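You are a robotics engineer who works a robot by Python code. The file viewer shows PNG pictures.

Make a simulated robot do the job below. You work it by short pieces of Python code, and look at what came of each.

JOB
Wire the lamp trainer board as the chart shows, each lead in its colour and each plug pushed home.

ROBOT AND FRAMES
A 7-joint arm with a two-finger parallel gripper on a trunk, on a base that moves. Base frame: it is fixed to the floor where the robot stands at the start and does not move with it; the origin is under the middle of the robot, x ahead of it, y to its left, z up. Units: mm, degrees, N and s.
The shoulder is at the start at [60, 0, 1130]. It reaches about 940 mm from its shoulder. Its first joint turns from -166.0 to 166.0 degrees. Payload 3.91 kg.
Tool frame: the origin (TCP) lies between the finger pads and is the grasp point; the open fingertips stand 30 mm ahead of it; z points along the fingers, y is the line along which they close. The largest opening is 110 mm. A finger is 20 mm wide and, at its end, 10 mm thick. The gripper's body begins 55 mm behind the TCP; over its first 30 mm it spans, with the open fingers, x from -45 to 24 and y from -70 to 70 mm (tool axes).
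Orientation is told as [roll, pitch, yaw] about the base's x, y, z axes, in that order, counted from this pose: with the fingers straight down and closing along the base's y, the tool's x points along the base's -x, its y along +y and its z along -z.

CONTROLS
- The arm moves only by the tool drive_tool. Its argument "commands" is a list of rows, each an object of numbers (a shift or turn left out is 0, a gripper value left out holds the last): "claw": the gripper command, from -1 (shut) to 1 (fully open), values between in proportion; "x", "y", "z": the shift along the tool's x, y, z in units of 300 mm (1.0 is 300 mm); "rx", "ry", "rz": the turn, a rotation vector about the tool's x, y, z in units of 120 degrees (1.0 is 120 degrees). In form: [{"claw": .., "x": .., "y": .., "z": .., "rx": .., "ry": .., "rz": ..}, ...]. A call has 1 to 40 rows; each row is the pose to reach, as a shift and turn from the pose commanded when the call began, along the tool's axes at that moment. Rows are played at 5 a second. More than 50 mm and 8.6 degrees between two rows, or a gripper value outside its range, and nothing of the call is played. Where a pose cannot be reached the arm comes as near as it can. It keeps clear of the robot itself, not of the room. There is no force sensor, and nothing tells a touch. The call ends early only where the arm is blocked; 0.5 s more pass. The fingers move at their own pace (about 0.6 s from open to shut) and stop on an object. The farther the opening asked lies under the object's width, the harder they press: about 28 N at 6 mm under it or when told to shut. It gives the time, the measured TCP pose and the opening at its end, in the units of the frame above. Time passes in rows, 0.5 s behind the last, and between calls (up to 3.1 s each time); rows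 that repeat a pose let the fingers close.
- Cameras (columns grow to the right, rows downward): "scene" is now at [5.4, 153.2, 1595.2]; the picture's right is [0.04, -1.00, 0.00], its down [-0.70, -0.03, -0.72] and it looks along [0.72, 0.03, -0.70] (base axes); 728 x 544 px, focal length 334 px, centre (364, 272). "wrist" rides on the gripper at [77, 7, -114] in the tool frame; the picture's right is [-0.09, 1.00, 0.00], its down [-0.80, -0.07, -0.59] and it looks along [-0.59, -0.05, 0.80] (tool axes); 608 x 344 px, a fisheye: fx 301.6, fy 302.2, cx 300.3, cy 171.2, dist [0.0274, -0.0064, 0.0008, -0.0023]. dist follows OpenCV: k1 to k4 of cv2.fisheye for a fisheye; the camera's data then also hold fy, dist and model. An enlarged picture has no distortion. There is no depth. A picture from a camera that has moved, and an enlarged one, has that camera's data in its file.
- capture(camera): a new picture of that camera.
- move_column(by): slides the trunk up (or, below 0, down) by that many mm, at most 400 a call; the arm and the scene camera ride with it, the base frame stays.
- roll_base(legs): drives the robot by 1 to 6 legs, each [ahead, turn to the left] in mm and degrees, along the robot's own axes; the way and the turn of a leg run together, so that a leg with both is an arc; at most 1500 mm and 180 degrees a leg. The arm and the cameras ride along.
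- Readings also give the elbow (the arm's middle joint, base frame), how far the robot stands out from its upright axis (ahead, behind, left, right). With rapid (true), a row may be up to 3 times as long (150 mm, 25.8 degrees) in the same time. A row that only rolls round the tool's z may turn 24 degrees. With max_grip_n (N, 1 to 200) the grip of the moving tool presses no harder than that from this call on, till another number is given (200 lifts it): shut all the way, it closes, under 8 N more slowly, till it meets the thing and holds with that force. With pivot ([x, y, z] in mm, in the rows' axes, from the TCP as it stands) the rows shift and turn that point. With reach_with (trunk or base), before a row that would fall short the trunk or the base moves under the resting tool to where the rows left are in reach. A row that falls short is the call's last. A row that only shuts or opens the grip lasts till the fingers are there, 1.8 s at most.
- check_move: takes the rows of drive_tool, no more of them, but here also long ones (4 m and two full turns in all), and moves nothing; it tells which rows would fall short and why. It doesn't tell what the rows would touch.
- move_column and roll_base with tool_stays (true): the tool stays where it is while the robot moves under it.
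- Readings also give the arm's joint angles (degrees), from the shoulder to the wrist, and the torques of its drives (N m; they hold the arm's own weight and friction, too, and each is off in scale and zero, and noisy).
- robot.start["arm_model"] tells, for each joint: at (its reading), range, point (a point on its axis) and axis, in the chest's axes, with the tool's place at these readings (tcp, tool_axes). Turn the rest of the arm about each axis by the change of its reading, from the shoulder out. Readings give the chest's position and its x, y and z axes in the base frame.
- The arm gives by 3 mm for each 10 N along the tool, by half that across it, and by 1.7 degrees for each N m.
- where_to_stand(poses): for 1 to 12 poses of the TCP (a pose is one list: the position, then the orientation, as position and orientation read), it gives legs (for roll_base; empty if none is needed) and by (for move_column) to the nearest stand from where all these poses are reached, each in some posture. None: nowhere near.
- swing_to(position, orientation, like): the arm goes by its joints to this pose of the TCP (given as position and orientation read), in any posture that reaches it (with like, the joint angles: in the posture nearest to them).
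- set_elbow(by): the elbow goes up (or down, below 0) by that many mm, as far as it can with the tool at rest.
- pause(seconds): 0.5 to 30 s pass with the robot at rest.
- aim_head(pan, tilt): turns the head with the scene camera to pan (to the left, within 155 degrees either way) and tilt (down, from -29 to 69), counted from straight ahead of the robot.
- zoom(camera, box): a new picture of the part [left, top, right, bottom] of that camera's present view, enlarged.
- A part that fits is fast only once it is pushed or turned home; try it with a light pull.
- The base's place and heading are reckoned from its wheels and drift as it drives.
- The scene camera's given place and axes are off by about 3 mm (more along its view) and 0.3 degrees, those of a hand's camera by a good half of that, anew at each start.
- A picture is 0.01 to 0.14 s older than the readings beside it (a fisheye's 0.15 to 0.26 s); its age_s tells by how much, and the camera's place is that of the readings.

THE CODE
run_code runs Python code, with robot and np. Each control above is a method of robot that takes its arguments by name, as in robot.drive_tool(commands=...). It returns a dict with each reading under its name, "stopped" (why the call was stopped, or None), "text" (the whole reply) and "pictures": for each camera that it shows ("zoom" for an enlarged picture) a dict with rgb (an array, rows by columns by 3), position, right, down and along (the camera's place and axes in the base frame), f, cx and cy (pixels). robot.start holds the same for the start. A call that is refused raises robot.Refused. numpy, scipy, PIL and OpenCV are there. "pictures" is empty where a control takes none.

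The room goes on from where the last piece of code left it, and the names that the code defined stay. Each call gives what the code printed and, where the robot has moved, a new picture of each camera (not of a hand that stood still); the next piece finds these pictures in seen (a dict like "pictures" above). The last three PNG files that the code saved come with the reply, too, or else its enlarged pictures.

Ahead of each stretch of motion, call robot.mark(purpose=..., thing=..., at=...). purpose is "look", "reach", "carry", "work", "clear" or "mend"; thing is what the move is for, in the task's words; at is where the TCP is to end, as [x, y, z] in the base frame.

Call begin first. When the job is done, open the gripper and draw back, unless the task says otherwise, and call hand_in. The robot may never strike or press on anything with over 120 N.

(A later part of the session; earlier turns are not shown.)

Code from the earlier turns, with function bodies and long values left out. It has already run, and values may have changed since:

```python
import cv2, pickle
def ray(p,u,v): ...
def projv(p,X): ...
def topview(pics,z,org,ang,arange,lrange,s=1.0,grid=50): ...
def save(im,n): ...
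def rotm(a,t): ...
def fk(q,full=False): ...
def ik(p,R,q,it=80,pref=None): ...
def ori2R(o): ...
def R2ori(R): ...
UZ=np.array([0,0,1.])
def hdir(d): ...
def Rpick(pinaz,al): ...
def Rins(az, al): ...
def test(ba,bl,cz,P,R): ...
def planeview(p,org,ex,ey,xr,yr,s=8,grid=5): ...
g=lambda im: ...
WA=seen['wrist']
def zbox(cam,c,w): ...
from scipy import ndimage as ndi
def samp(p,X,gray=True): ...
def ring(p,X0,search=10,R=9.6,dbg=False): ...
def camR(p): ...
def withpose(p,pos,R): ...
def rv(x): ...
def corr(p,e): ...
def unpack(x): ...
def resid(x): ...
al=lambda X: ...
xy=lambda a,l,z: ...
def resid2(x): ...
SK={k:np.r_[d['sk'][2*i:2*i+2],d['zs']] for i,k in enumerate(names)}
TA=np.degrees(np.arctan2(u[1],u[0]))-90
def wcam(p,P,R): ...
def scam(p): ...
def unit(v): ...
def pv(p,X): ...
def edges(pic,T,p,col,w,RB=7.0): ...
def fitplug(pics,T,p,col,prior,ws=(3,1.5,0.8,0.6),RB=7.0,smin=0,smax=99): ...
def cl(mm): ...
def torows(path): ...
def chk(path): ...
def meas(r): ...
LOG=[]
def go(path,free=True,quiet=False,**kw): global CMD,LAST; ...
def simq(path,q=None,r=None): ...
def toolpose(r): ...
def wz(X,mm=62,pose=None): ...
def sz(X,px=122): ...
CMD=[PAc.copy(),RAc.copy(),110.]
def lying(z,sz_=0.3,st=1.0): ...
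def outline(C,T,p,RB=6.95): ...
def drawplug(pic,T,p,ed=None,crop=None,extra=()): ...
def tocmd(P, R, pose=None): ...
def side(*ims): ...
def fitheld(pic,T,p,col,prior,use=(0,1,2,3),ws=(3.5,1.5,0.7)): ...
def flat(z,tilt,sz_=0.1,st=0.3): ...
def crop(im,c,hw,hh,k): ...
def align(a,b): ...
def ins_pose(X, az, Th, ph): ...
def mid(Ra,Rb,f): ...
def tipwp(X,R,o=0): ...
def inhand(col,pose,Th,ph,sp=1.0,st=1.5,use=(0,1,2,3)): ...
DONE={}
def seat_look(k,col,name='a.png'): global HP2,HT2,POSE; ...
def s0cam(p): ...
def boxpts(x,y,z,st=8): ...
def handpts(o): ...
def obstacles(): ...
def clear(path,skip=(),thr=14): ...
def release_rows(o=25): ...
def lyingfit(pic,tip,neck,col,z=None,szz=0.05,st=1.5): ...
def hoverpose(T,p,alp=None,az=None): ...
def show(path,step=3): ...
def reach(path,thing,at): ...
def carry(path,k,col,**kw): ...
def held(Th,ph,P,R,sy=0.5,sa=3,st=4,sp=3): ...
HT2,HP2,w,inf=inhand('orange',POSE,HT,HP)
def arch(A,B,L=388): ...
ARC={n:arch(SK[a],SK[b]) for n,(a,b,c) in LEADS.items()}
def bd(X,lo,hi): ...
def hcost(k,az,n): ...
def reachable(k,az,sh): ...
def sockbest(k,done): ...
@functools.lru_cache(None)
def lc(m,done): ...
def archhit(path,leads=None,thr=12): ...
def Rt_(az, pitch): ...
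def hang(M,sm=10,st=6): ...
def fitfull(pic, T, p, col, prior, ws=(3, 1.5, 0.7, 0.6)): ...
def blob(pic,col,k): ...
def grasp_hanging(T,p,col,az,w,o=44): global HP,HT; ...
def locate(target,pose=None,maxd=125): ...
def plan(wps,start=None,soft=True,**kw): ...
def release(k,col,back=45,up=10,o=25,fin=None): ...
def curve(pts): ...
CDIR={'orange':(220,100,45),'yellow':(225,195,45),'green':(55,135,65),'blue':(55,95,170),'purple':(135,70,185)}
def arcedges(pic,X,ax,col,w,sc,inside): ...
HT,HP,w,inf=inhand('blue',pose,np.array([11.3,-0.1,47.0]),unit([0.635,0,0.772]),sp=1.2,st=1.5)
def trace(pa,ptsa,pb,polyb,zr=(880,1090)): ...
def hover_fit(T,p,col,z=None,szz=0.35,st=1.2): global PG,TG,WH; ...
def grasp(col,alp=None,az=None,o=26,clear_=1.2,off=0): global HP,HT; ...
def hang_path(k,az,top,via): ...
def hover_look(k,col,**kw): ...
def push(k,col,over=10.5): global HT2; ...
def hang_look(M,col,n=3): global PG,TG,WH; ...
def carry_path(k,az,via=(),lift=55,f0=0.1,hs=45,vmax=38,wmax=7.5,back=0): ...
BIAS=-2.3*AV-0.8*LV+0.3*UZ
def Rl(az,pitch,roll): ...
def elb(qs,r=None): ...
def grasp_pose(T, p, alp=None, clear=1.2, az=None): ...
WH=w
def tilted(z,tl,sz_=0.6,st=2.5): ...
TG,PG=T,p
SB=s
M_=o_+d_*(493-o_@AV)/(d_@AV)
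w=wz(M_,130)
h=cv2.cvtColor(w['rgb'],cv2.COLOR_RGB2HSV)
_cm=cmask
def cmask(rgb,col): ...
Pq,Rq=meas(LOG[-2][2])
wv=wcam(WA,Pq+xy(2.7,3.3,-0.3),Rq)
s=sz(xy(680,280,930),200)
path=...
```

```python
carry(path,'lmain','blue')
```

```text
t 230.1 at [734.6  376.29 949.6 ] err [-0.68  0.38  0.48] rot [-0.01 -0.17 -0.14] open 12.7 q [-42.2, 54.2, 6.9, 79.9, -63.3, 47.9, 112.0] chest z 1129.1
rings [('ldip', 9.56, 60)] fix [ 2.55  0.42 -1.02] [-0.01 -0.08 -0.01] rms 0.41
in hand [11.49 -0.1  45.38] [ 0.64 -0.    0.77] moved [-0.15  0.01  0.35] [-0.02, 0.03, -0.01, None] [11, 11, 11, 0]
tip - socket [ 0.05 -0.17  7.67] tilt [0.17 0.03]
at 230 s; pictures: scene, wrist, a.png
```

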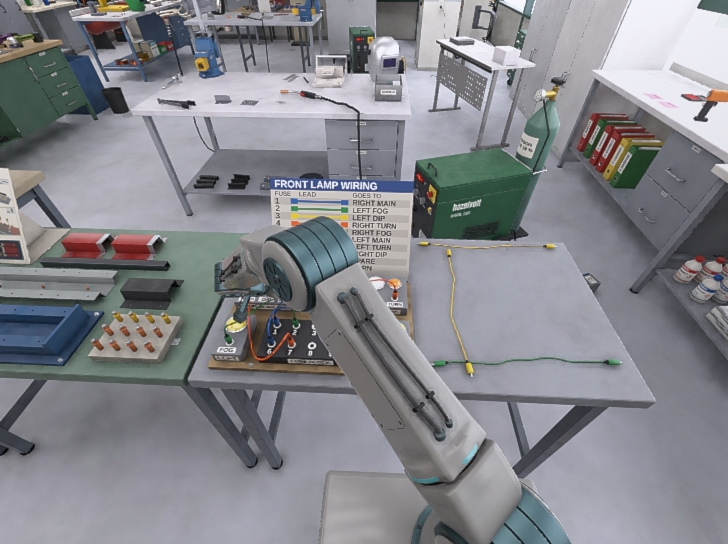

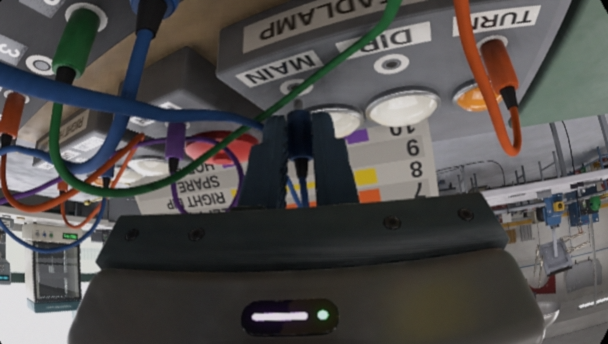

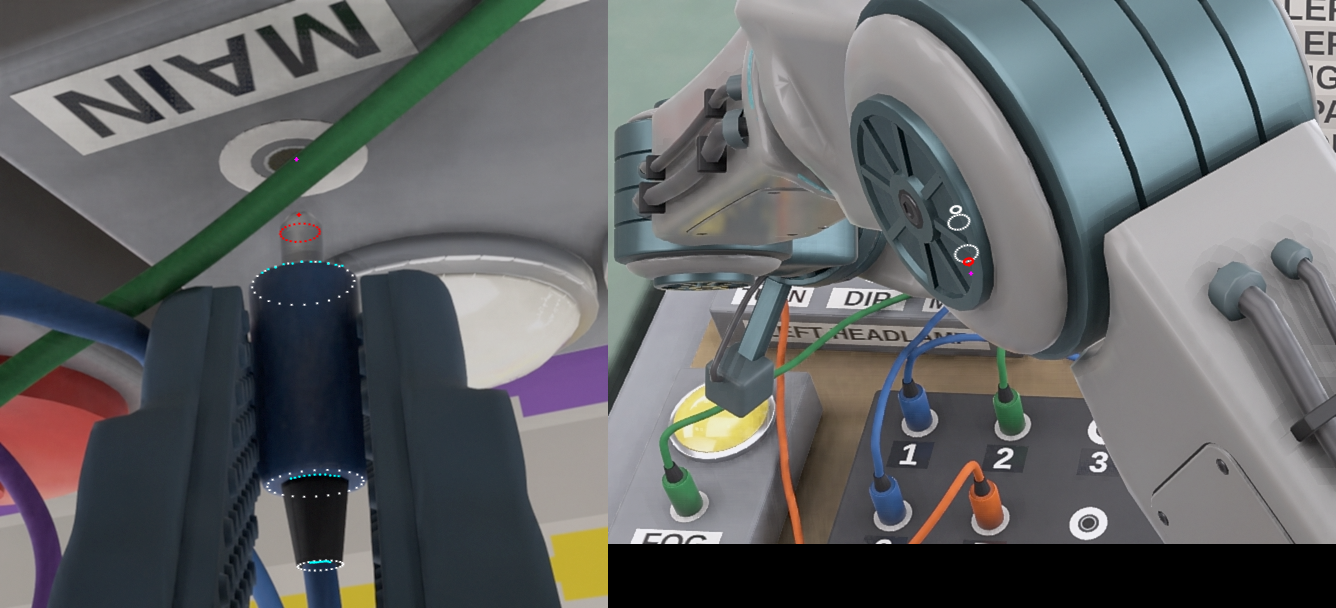

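```python
def cable3d(pic,col,pts,dia=4.0):
    im=pic['rgb'].astype(np.float32);c=np.array(CDIR[col],float);c=unit(c-c.mean());ch=(im@c)/(im.mean(2)+25);pts=np.array(pts,float);out=[]
    for i,q in enumerate(pts):
        t=unit(pts[min(i+1,len(pts)-1)]-pts[max(i-1,0)]);n=np.array([-t[1],t[0]]);ts=np.arange(-45,45,0.25)
        Q=(q+np.arange(-6,7)[:,None,None]*t+ts[None,:,None]*n-0.5).astype(np.float32)
        pr=cv2.remap(ch.astype(np.float32),Q[...,0],Q[...,1],cv2.INTER_LINEAR).mean(0);gr=ndi.gaussian_filter1d(pr,4,order=1)
        a=ts[gr[:180].argmax()];b=ts[180+gr[180:].argmin()]
        o,d1=ray(pic,*(q+a*n));_,d2=ray(pic,*(q+b*n));D=dia/np.linalg.norm(d1-d2);X=o+unit(d1+d2)*D;out.append(X);print(q,round(b-a,1),al(X))
    return out
P,R=POSE;w=wz(P+R@(HT2-14*HP2),72,POSE)
X=cable3d(w,'green',[(490,35),(420,85),(350,140),(290,187),(235,230),(190,262),(60,348)])
for x in X:
    d=x-SK['lmain'];print('toward hand',round(-d@hdir(TA-20),1),'side',round(d@hdir(TA+70),1),'up',round(d[2],1))
```

```text
[490.  35.] 37.8 [740.14 399.51 898.99]
[420.  85.] 36.2 [743.28 390.52 901.1 ]
[350. 140.] 34.5 [747.65 380.1  902.87]
[290. 187.] 33.8 [748.84 371.58 906.23]
[235. 230.] 32.8 [751.3  362.75 908.65]
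[190. 262.] 32.5 [750.98 356.53 911.75]
[ 60. 348.] 32.5 [746.33 339.91 921.15]
toward hand 25.3 side 22.4 up 0.2
toward hand 19.3 side 15.0 up 2.3
toward hand 11.6 side 6.7 up 4.1
toward hand 7.6 side -0.9 up 7.4
toward hand 2.2 side -8.3 up 9.9
toward hand 0.4 side -14.3 up 13.0
toward hand -0.9 side -31.5 up 22.4
at 230 s; pictures: 604_zoom.png
```

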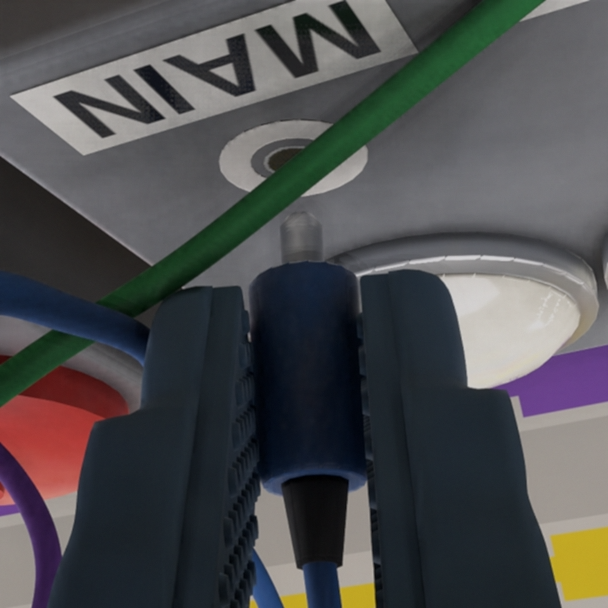

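```python
c0=CMD[0].copy();R_=CMD[1];d=xy(-24,-5,0)
robot.mark(purpose='work',thing='green cable off the LEFT MAIN socket',at=(c0-1*UZ).round().tolist())
rows=[(c0-4.5*UZ,R_,0),(c0-4.8*UZ+0.3*d,R_,0),(c0-4.8*UZ+0.7*d,R_,0),(c0-4.8*UZ+d,R_,0),(c0-4.8*UZ+0.9*d,R_,0),(c0-3*UZ+0.45*d,R_,0),(c0-1*UZ+0.08*d,R_,0),(c0-0.5*UZ,R_,0)]
clear(rows,thr=12);go(rows);hover_look('lmain','blue')
```

```text
close: {}
t 232.2 at [735.02 375.24 948.2 ] err [-0.06 -0.79 -0.56] rot [0.02 0.4  0.07] open 12.7 q [-42.3, 54.3, 6.7, 79.6, -62.4, 47.9, 111.2] chest z 1129.1
rings [('ldip', 9.53, 60)] fix [1.54 2.77 0.2 ] [ 0.01 -0.03 -0.  ] rms 0.43
in hand [11.65 -0.1  44.94] [0.64 0.   0.77] moved [ 0.01  0.02 -0.09] [-0.02, -0.04, 0.04, -0.09] [11, 11, 11, 1]
tip - socket [-1.31  1.36  7.54] tilt [-0.21  0.02]
at 232 s; pictures: scene, wrist, a.png
```

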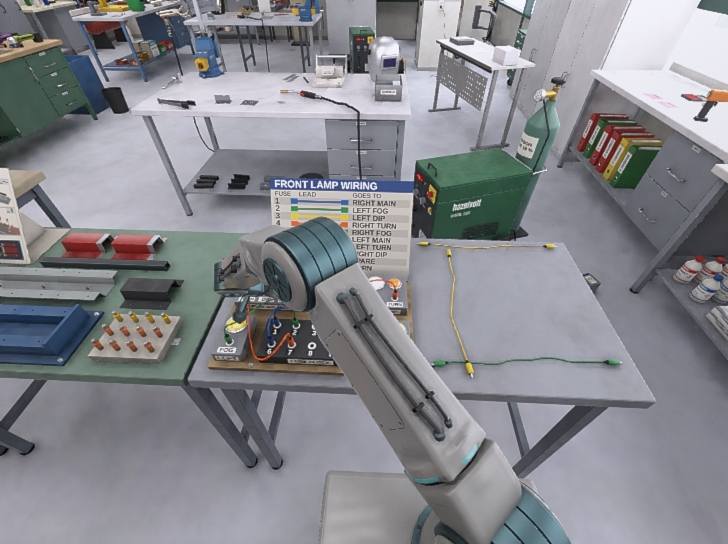

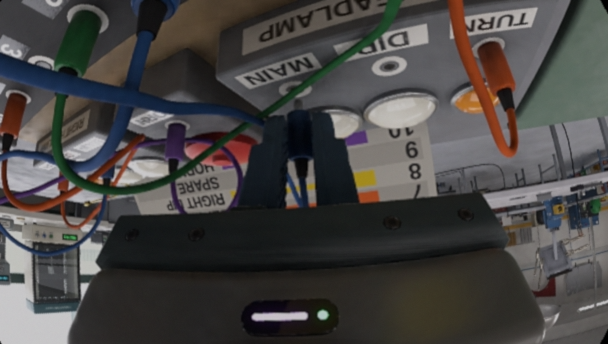

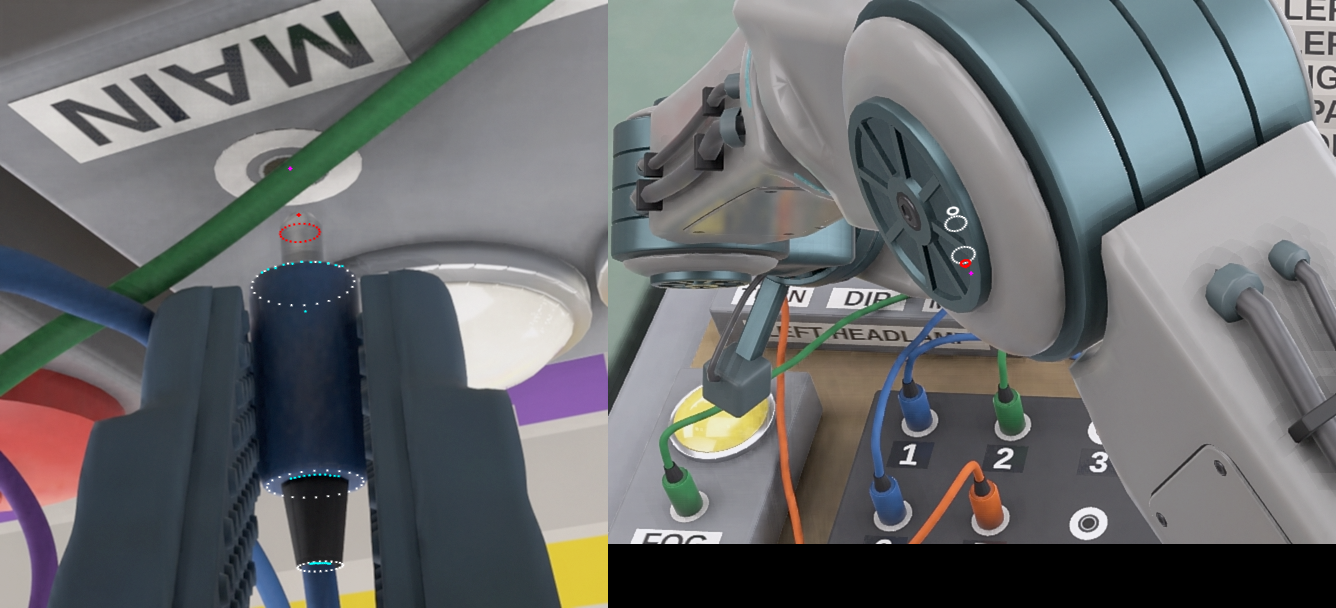

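```python
P,R=POSE;w=wz(P+R@(HT2-14*HP2),72,POSE)
for x in cable3d(w,'green',[(420,88),(350,141),(290,183),(235,222),(190,253)],3.92):
    d=x-SK['lmain'];print('  toward hand',round(-d@hdir(TA-20),1),'side',round(d@hdir(TA+70),1),'up',round(d[2],1),'radius',round(np.hypot(*d[:2]),1))
push('lmain','blue',11.5)
```

```text
[420.  88.] 36.0 [740.45 392.32 902.31]
[350. 141.] 34.2 [745.06 381.96 903.54]
[290. 183.] 33.2 [747.34 373.26 905.79]
[235. 222.] 32.8 [747.72 365.65 909.08]
[190. 253.] 32.2 [748.38 359.02 911.46]
  toward hand 22.5 side 15.7 up 3.5 radius 27.5
  toward hand 14.7 side 7.6 up 4.8 radius 16.5
  toward hand 9.6 side 0.2 up 7.0 radius 9.6
  toward hand 6.6 side -6.8 up 10.3 radius 9.5
  toward hand 3.7 side -12.8 up 12.7 radius 13.4
t 233.8 at [735.13 375.74 931.5 ] err [-1.73  1.51 11.72] rot [ 0.03 -0.79 -0.13] open 12.7 q [-43.3, 56.3, 5.1, 79.4, -64.0, 46.4, 113.9] chest z 1130.5
rings [('ldip', 9.57, 60)] fix [ 2.69  0.49 -0.9 ] [-0.01 -0.09 -0.01] rms 0.43
in hand [11.41 -0.13 45.24] [ 0.64 -0.    0.77] moved [-0.47 -0.06  0.85] [-0.04, 0.03, -0.02, 0.01] [11, 11, 11, 12]
front face - socket [ 0.94 -0.64 -0.47] tilt [ 0.89 -0.02] torques [1.44, -6.79, 0.44, -0.64, 0.97, -2.08, 0.01]
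at 234 s; pictures: scene, wrist, a.png
```

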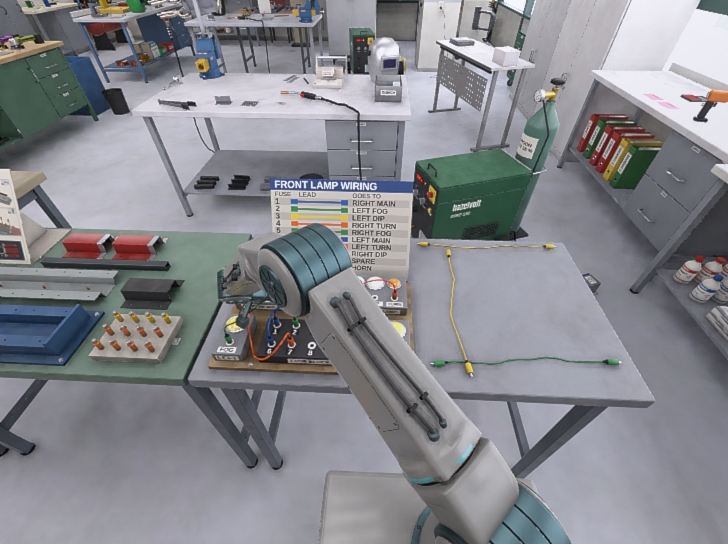

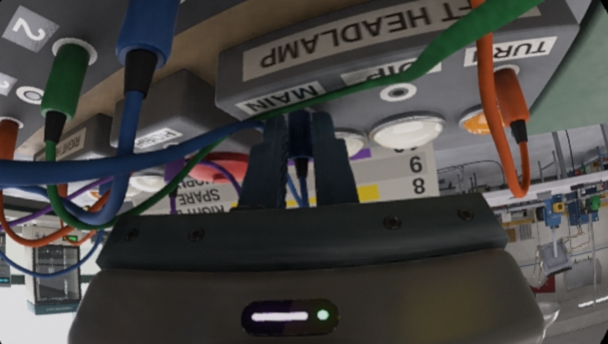

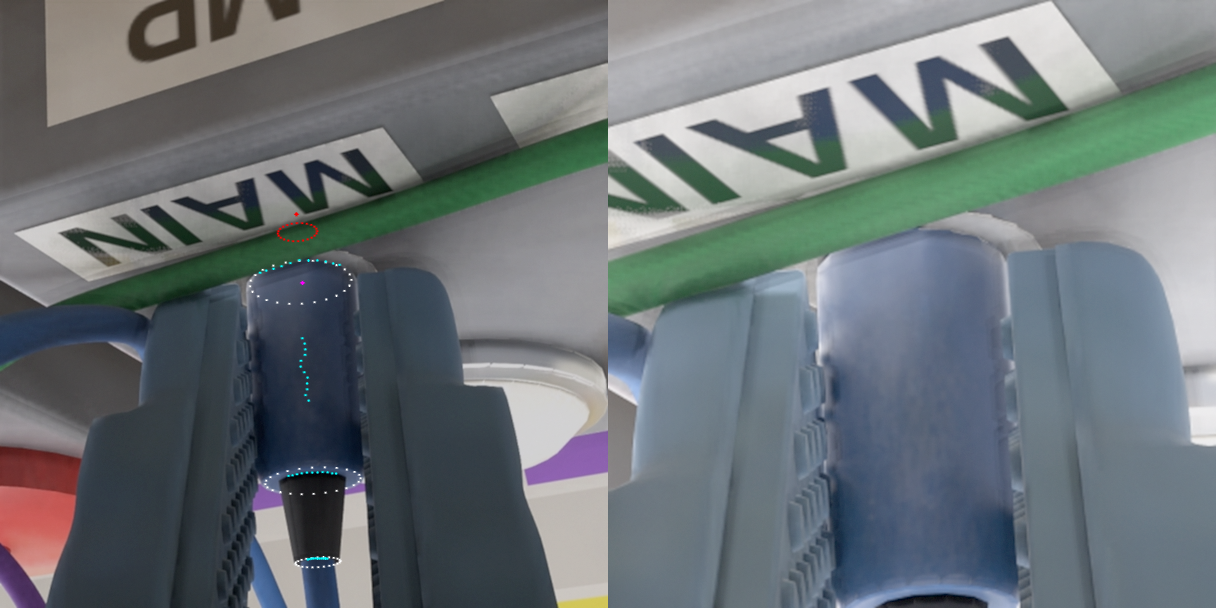

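```python
release('lmain','blue',back=45,up=30)
s2=sz(xy(570,-110,856),100);save(s2['rgb'],'b.png');WL=wcam(seen['wrist'],*locate('lmain'))
```

```text
t 235.9 at [710.1  385.38 995.6 ] err [ 0.29  1.3  -0.99] rot [-0.12 -0.09 -0.15] open 25.7 q [-43.2, 48.7, 8.9, 82.5, -61.1, 51.8, 110.3] chest z 1128.1
rings [('ldip', 9.54, 60)] fix [ 1.11  0.7  -0.16] [ 0.   -0.04 -0.  ] rms 0.19
seated: face - socket [ 0.1  -0.42 -0.46] tilt [-0.56  0.74] [-0.04, 0.01, -0.01, 0.13]
rings [('ldip', 9.54, 60)] fix [ 1.11  0.69 -0.15] [ 0.   -0.04 -0.  ] rms 0.19
at 236 s; pictures: scene, wrist, a.png, b.png
```

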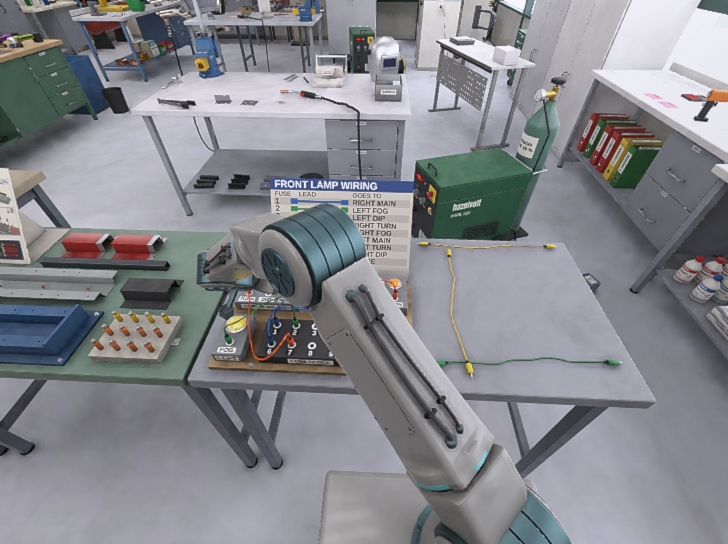

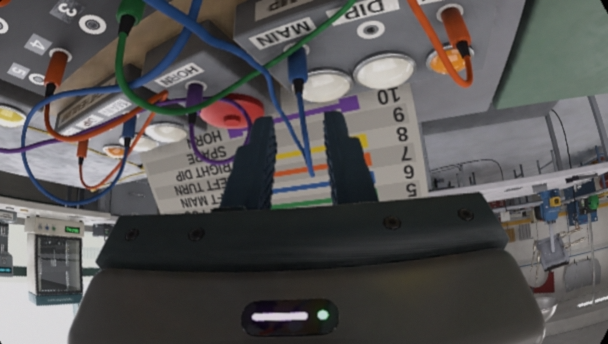

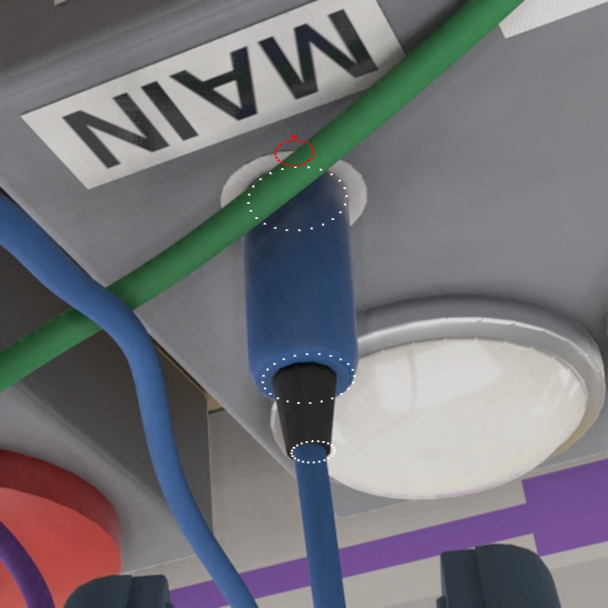

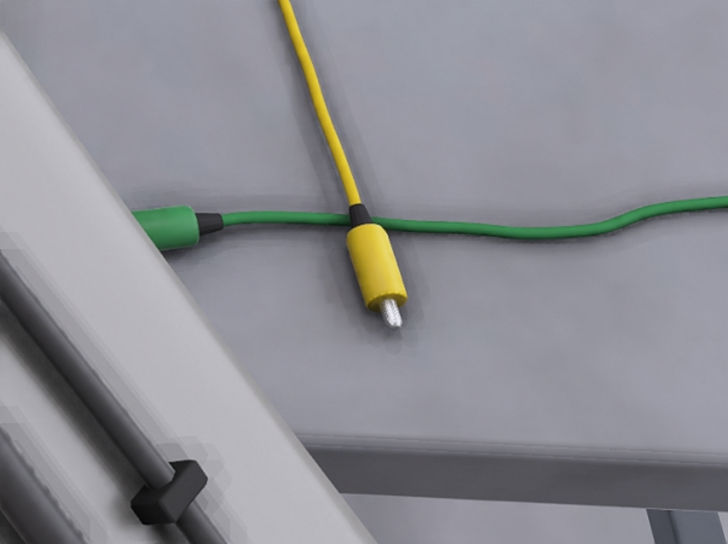

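```python
To,po=lyingfit(s2,(397,328),(356,205),'yellow')
ARC[1]=curve([(650,375,935),(652,362,962),(650,324,972),(635,280,975),(620,230,985),(630,187,990),(676,156,995),(712,147,1005),(750,157,990),(756,180,935)])
ARC[6]=curve([(592,375,935),(630,368,945),(690,350,940),(740,340,935),(790,345,950),(800,362,1000),(770,370,995),(756,370,935)])
H,RG=hoverpose(To,po);R1=CMD[1]
wps=[(xy(680,370,1065),mid(R1,RG,0.05),26),(xy(590,150,1095),mid(R1,RG,0.5),26),(xy(595,-70,1010),mid(R1,RG,0.93),26),(H+25*UZ,RG,26),(H,RG,26)]
path=plan(wps);clear(path);archhit(path,[1,2,4,6,7,10]);show(path)
r=reach(path,'yellow lead, first plug',grasp_pose(To,po)[0])
robot.capture(camera='wrist');inf=hover_fit(To,po,'yellow',z=856.2,st=2.5)
s=sz(xy(680,280,930),200);save(s['rgb'],'b.png');SB=s
```

```text
plug [ 550.47 -117.05  855.53] [-0.99 -0.13 -0.03] 87 84 0.055
close: {}
arches: {} of 20
20 rows: every row is in reach
[[-44.  43.   8.  85. -55.  53. 104.   0.]
 [-33.  29.  13.  97. -33.  53.  79.   0.]
 [-18.  19.  14. 108. -12.  56.  48.   0.]
 [ -5.  22.   9. 107.  -3.  70.  19.   0.]
 [  3.  36.   3. 100.  -6.  82.  -0.   0.]
 [  7.  52.  -1.  91. -10.  86.  -9.   0.]
 [  6.  55.  -2.  90.  -9.  84.  -9.   0.]]
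t 240.3 at [ 605.4  -111.36  918.1 ] err [ 1.3  -1.1  -0.26] rot [-0.03  0.2   0.07] open 25.7 q [19.5, 57.0, 17.9, 89.7, -21.8, 87.3, 2.8] chest z 1130.3
hover fit [ 549.23 -118.84  855.36] [-0.99 -0.12 -0.03] [0.03, 0.02, -0.03, 0.01] [11, 11, 11, 58]
at 240 s; pictures: scene, wrist, a.png, b.png
```

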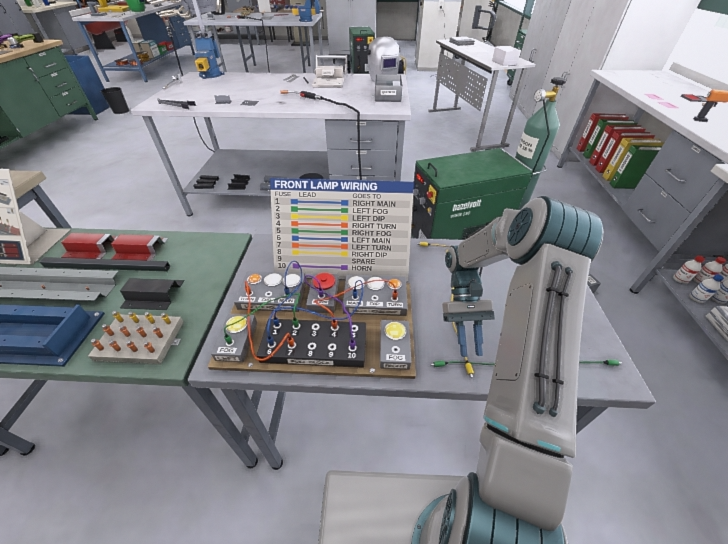

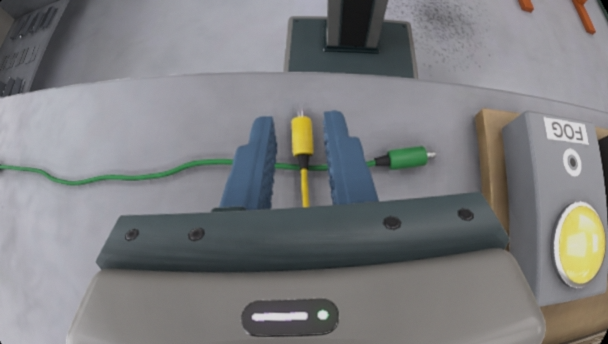

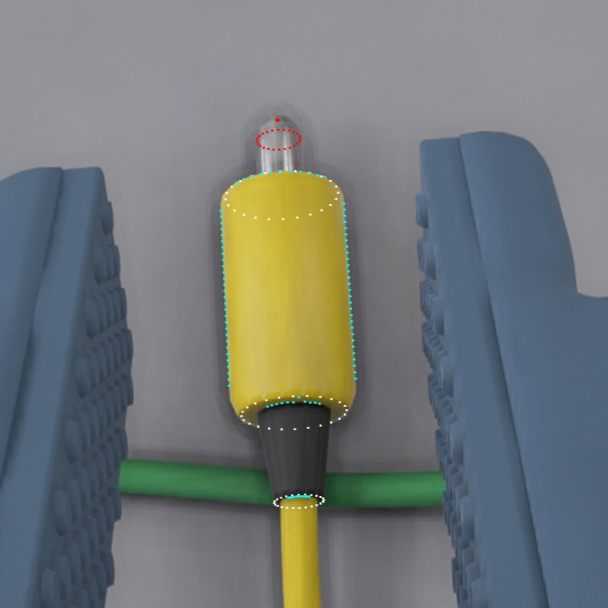

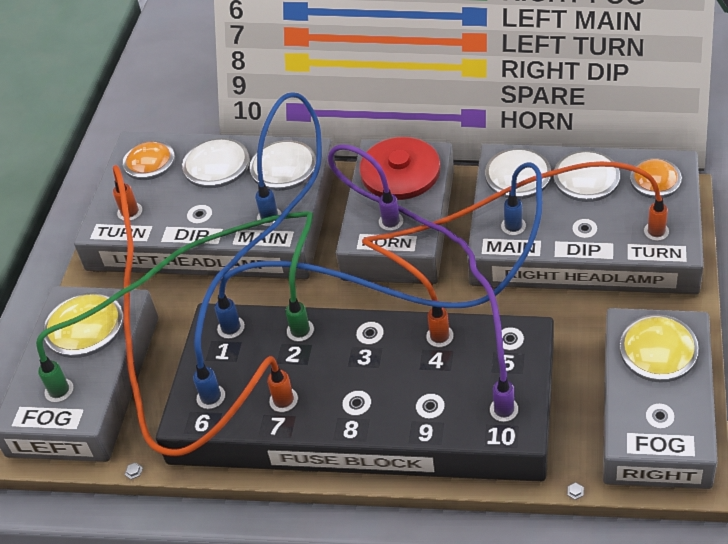

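```python
grasp('yellow')
lib22=r'''
def hang_path(k,az,top,via,back=0,hs=42):
    a0=np.degrees(np.arctan2(*(-al(CMD[1][:,0]))[1::-1]));p0=-np.degrees(np.arccos(-CMD[1][2,2]))
    S=SK[k]+BIAS;Ph,Rh=ins_pose(S+8*UZ,az,HT,HP);P0=CMD[0]
    wps=[(P0+60*UZ,Rt_(a0,p0+4),0),(0.5*(P0+xy(*top[0]))+30*UZ,Rt_(0.6*a0+0.4*top[1],p0*0.45),0),(xy(*top[0]),Rt_(top[1],-5),0)]
    wps+=[(xy(*X),Rt_(a,p),0) for X,a,p in via]+[tipwp(S+hs*UZ-back*hdir(TA+az),Rh),(Ph,Rh,0)]
    return plan(wps,vmax=38,wmax=7)
'''
exec(lib22)
path=hang_path('f3',-25,((600,-110,1295),-35),[((475,60,1290),-62,0),((450,230,1220),-72,0),((450,300,1115),-68,5),((530,300,1030),-42,26)],back=26,hs=40);clear(path);archhit(path,[1,2,4,6,7,10],thr=3);show(path)
```

```text
t 242.1 at [ 591.14 -112.64  878.3 ] err [-0.2   0.15  1.02] rot [-0.06 -0.07  0.03] open 12.4 q [20.3, 60.6, 17.8, 91.3, -23.5, 82.4, 4.3] chest z 1130.6
in hand [11.6  -0.12 46.25] [0.63 0.   0.78] moved [ 0.4  -0.02 -0.92] [-0.0, -0.07, 0.05, 0.12] [11, 11, 11, 29]
close: {}
arches: {} of 39
39 rows: every row is in reach
[[ 18.  48.  13.  97. -17.  81.  -0.   0.]
 [ 18.  29.   9. 103.  -7.  78.  -0.   0.]
 [ 18.  15.   6. 100.  -1.  82.   6.   0.]
 [ 16.   7.   3.  91.   2.  89.  18.   0.]
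 [ 11.  -4.   4. 103.   2.  84.  41.   0.]
 [  4. -15.  11. 112.   3.  82.  65.   0.]
 [ -5. -13.  22. 114.   5.  79.  92.   0.]
 [-16.  -3.  28. 113.   1.  69. 117.   0.]
 [-34.  12.  22. 114.  -9.  58. 130.   0.]
 [-49.  20.   8. 114. -24.  54. 126.   0.]
 [-57.  30.  -4. 111. -39.  47. 121.   0.]
 [-62.  38. -15. 111. -55.  35. 124.   0.]
 [-64.  42. -20. 110. -54.  30. 123.   0.]]
at 242 s; pictures: scene, wrist, a.png
```

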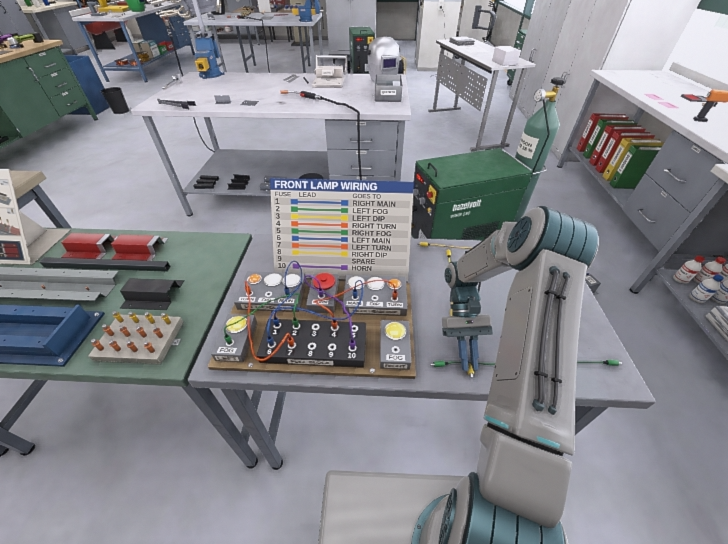

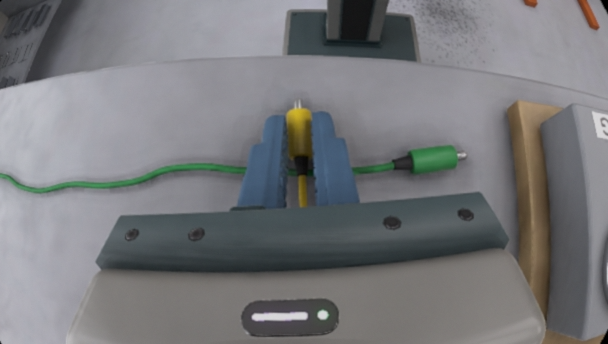

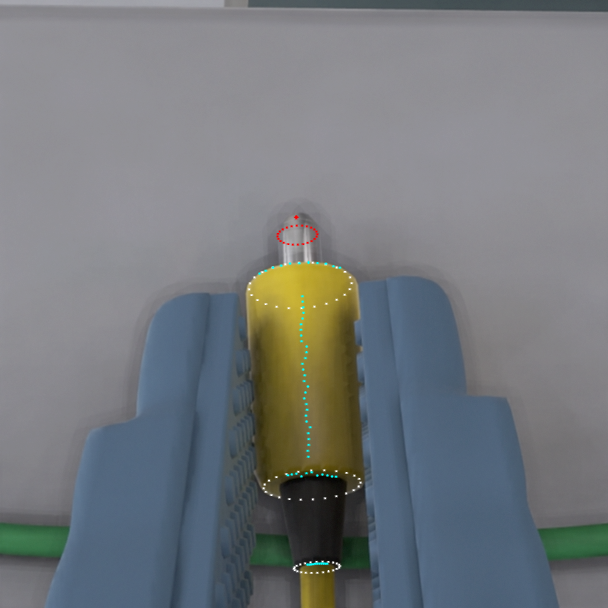

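```python
path=hang_path('f3',-25,((640,-100,1310),-35),[((478,60,1305),-62,0),((450,230,1225),-72,0),((450,300,1115),-68,5),((530,300,1030),-42,26)],back=26,hs=40);t=chk(path);print(len(path))
assert t.startswith('every')
if len(path)>40:
    path=[path[i] for i in range(len(path))]
    a0=np.degrees(np.arctan2(*(-al(CMD[1][:,0]))[1::-1]))
    _p=plan
    plan=lambda w,**k:_p(w,vmax=42,wmax=7.8)
    path=hang_path('f3',-25,((640,-100,1310),-35),[((478,60,1305),-62,0),((450,230,1225),-72,0),((450,300,1115),-68,5),((530,300,1030),-42,26)],back=26,hs=40);plan=_p;print(len(path));chk(path)
carry(path,'f3','yellow');hover_look('f3','yellow')
```

```text
40 rows: every row is in reach
40
t 250.5 at [630.82 282.17 949.9 ] err [ 0.93 -0.32 -0.54] rot [ 0.1   0.07 -0.01] open 12.4 q [-20.1, 46.3, 36.5, 110.3, -86.0, 61.2, 138.4] chest z 1128.6
rings [('f3', 9.5, 60), ('f8', 9.47, 60), ('f9', 9.44, 60)] fix [1.58 0.74 1.27] [ 0.28 -0.04  0.01] rms 1.14
in hand [11.49 -0.12 46.19] [ 0.63 -0.    0.78] moved [-0.11  0.   -0.06] [0.01, 0.02, -0.03, 0.05] [11, 11, 11, 23]
tip - socket [ 0.22 -0.11  9.09] tilt [-0.36  0.46]
rings [('f3', 9.5, 60), ('f8', 9.48, 60), ('f9', 9.47, 60)] fix [1.51 1.07 1.32] [0.24 0.14 0.06] rms 0.77
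in hand [11.49 -0.11 46.21] [0.63 0.   0.78] moved [-0.12  0.01 -0.04] [0.02, 0.07, -0.03, -0.0] [11, 11, 11, 20]
tip - socket [0.05 0.2  9.07] tilt [-0.53  0.43]
at 254 s; pictures: scene, wrist, a.png
```

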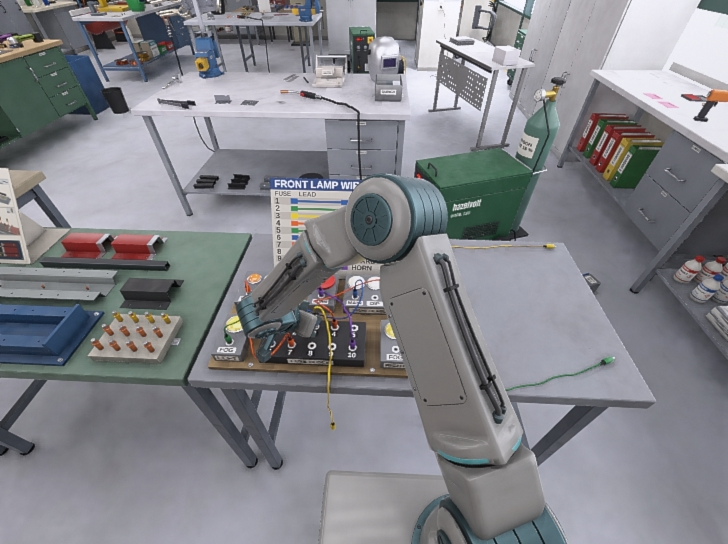

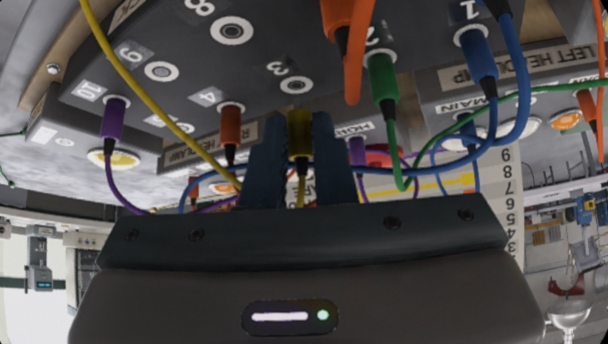

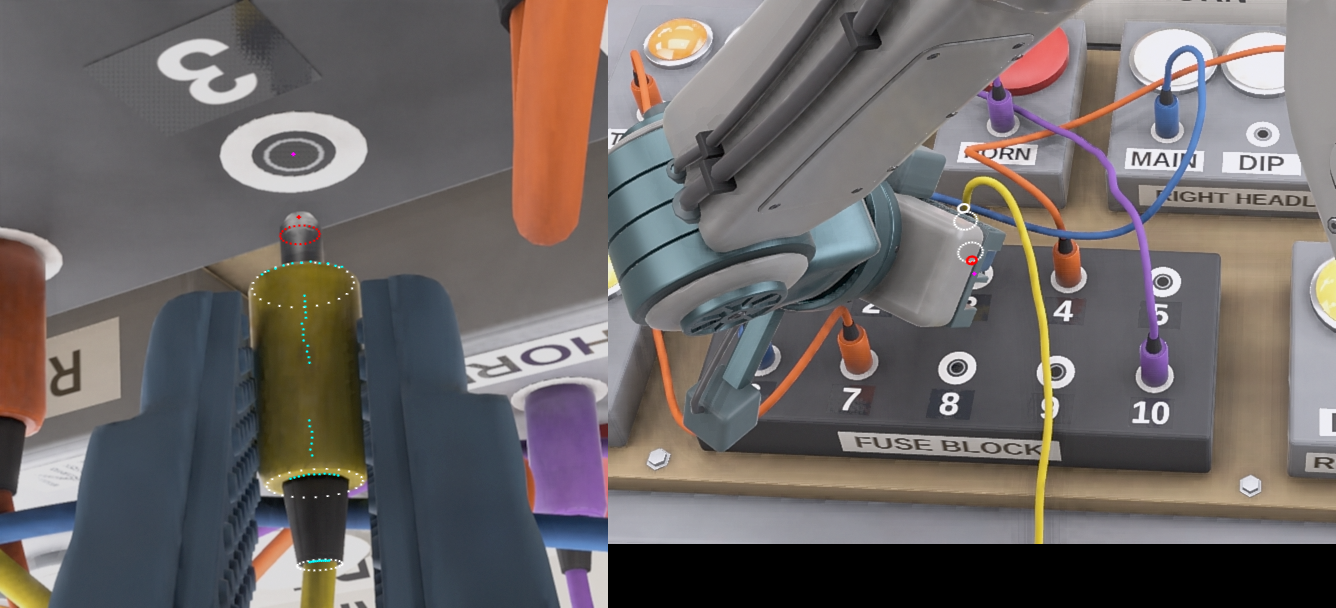

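```python
push('f3','yellow',11.5)
```

```text
t 255.6 at [629.33 281.5  932.4 ] err [-1.25 -0.45 12.49] rot [-0.43 -1.38  0.02] open 12.4 q [-22.0, 48.9, 34.5, 109.9, -88.9, 61.7, 141.8] chest z 1130.1
rings [('f8', 9.53, 60), ('f9', 9.51, 60)] fix [2.   1.76 0.34] [ 0.26  0.01 -0.09] rms 0.52
in hand [11.32 -0.17 46.44] [0.63 0.   0.78] moved [-0.4  -0.09  0.78] [0.01, 0.08, -0.07, 0.15] [11, 11, 11, 29]
front face - socket [ 0.24 -0.33  0.6 ] tilt [ 1.14 -0.1 ] torques [0.93, -2.14, 0.27, 1.37, 1.13, -4.62, -0.05]
at 256 s; pictures: scene, wrist, a.png
```

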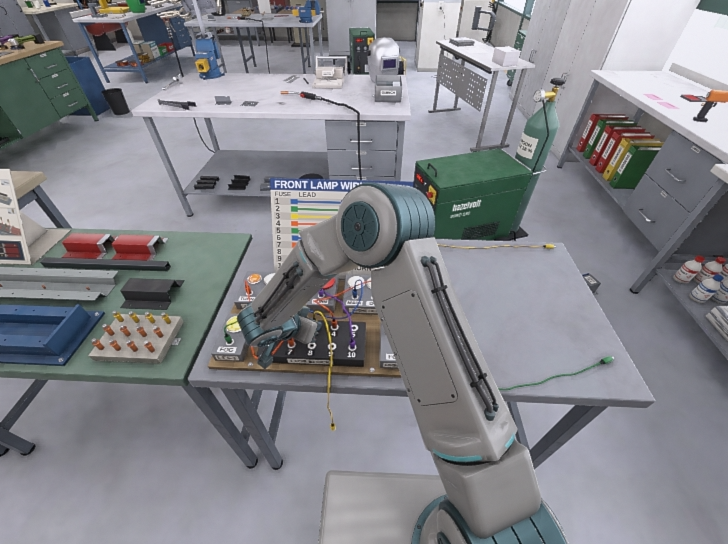

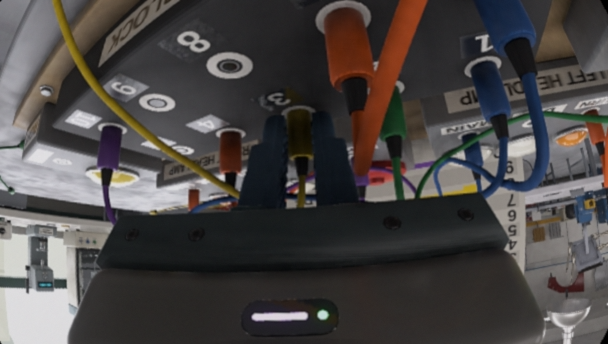

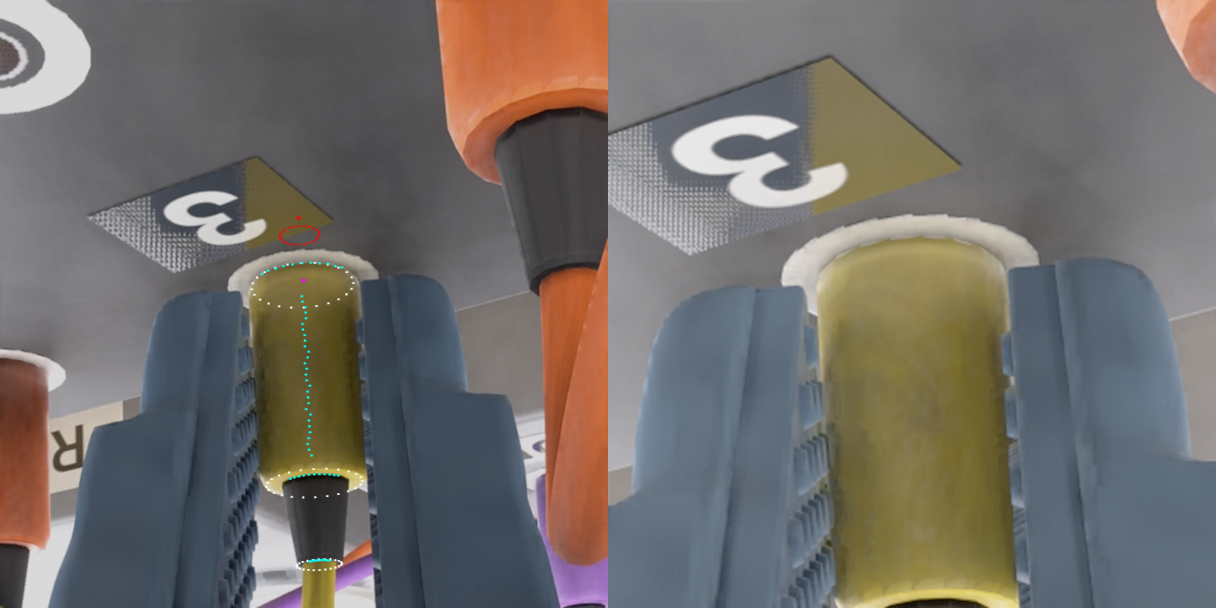

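```python
robot.capture(camera='wrist');seat_look('f3','yellow')
```

```text
rings [('f8', 9.53, 60), ('f9', 9.51, 60)] fix [2.   1.77 0.34] [ 0.26  0.01 -0.09] rms 0.52
in hand [11.33 -0.18 46.42] [0.63 0.   0.78] moved [-0.39 -0.09  0.77] [0.01, 0.08, -0.08, 0.16] [11, 11, 11, 29]
front face - socket [ 0.21 -0.32  0.6 ] tilt [ 1.15 -0.1 ] torques [0.93, -2.14, 0.27, 1.37, 1.13, -4.62, -0.05]
at 256 s; pictures: a.png
```

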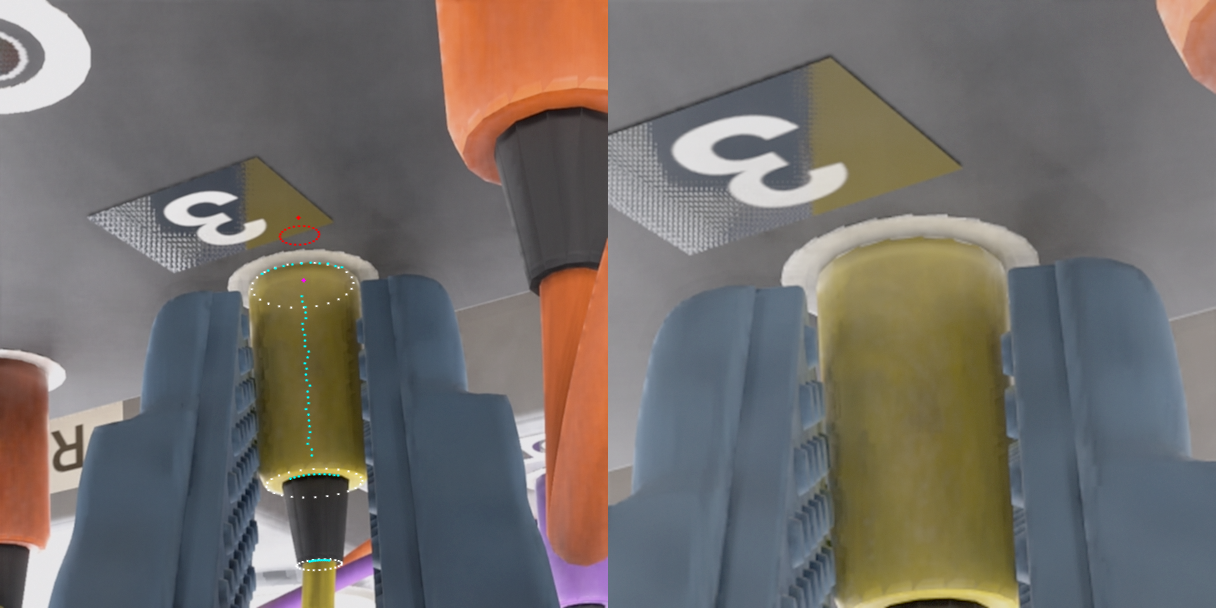

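```python
release('f3','yellow')
s=scam(zbox('scene',(335,395),122));save(s['rgb'],'b.png')
o_,d_=ray(s,*blob(scam(zbox('scene',(333,427),122)),'yellow',13)) if False else (None,None)
```

```text
t 258.1 at [604.95 293.15 978.1 ] err [-0.16 -0.7   0.07] rot [ 0.1  -0.07  0.06] open 24.4 q [-21.2, 43.1, 39.1, 111.7, -82.3, 63.6, 138.1] chest z 1130.0
rings [('f8', 9.48, 60), ('f9', 9.46, 60), ('f5', 9.47, 60)] fix [ 3.03  2.2  -0.14] [0.25 0.17 0.05] rms 0.92
seated: face - socket [-0.    0.22  0.13] tilt [-0.96  0.5 ] [-0.07, -0.04, 0.15, -0.05]
at 258 s; pictures: scene, wrist, a.png, b.png
```

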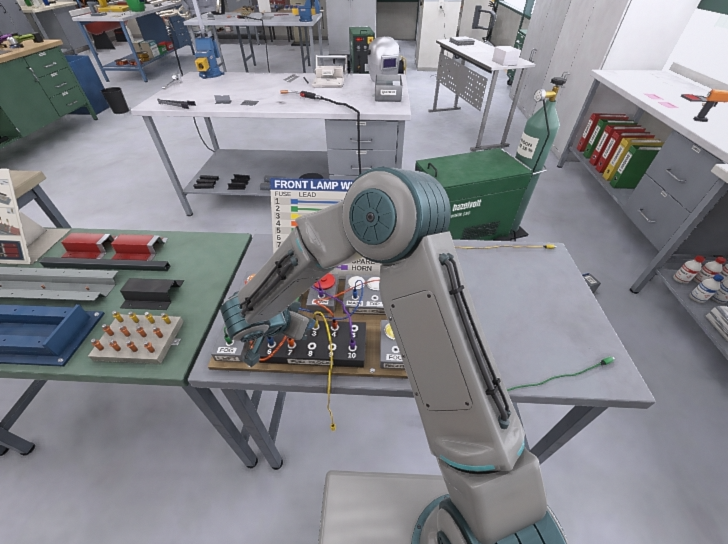

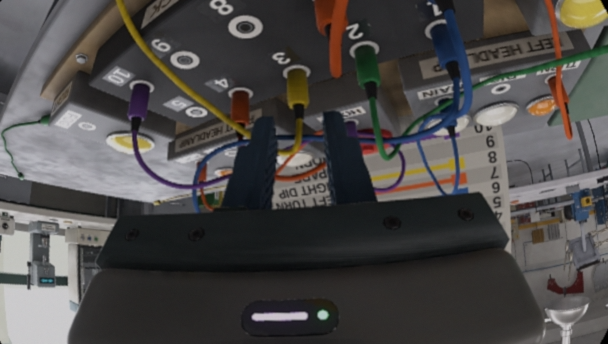

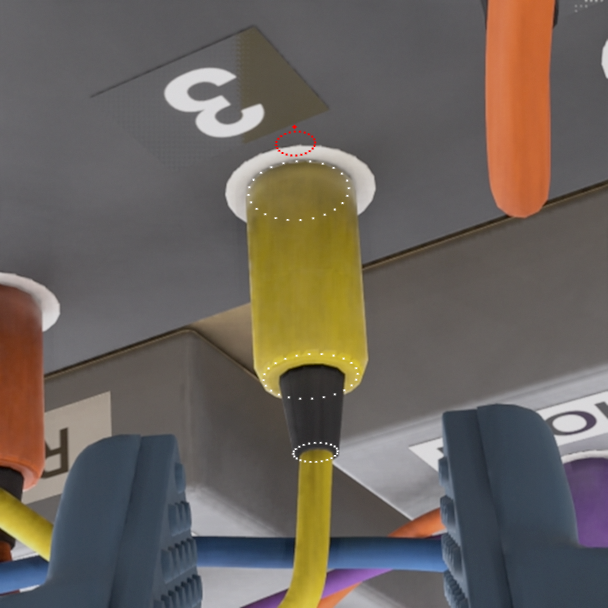

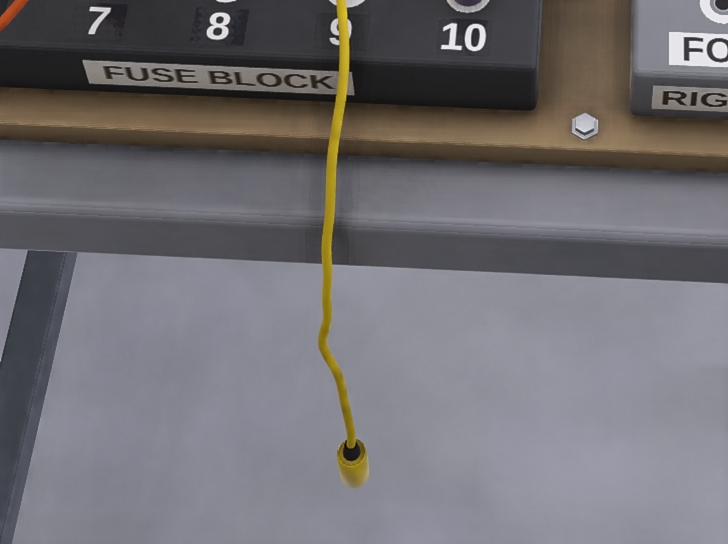

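```python
import inspect
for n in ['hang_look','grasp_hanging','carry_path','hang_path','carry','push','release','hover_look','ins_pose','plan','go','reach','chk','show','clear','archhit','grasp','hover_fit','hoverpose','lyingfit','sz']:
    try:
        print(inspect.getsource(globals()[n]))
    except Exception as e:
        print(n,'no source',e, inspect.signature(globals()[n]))
print(DONE); print(ARC.keys())
s=robot.capture(camera='scene')['pictures']['scene']; save(s['rgb'],'a.png')
```

```text
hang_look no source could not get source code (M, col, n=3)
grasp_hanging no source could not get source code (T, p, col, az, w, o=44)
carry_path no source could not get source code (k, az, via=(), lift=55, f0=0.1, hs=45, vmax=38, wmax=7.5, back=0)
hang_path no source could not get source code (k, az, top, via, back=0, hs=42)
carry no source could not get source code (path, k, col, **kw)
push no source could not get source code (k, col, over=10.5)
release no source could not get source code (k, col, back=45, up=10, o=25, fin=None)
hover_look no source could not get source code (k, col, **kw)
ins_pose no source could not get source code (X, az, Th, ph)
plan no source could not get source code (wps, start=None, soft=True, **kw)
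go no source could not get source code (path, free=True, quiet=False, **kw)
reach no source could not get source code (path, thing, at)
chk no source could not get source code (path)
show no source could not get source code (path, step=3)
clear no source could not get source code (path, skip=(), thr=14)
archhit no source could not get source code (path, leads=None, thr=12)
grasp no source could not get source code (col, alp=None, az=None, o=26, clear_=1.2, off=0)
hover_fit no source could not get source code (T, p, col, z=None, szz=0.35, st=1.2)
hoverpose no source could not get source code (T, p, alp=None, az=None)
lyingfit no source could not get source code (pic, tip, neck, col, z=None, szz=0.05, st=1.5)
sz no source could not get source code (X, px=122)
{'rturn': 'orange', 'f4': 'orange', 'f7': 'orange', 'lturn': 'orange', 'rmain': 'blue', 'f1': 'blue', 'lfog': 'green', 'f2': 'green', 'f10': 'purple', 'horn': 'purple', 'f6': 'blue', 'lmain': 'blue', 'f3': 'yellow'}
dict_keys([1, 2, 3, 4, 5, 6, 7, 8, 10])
at 258 s; pictures: a.png
```

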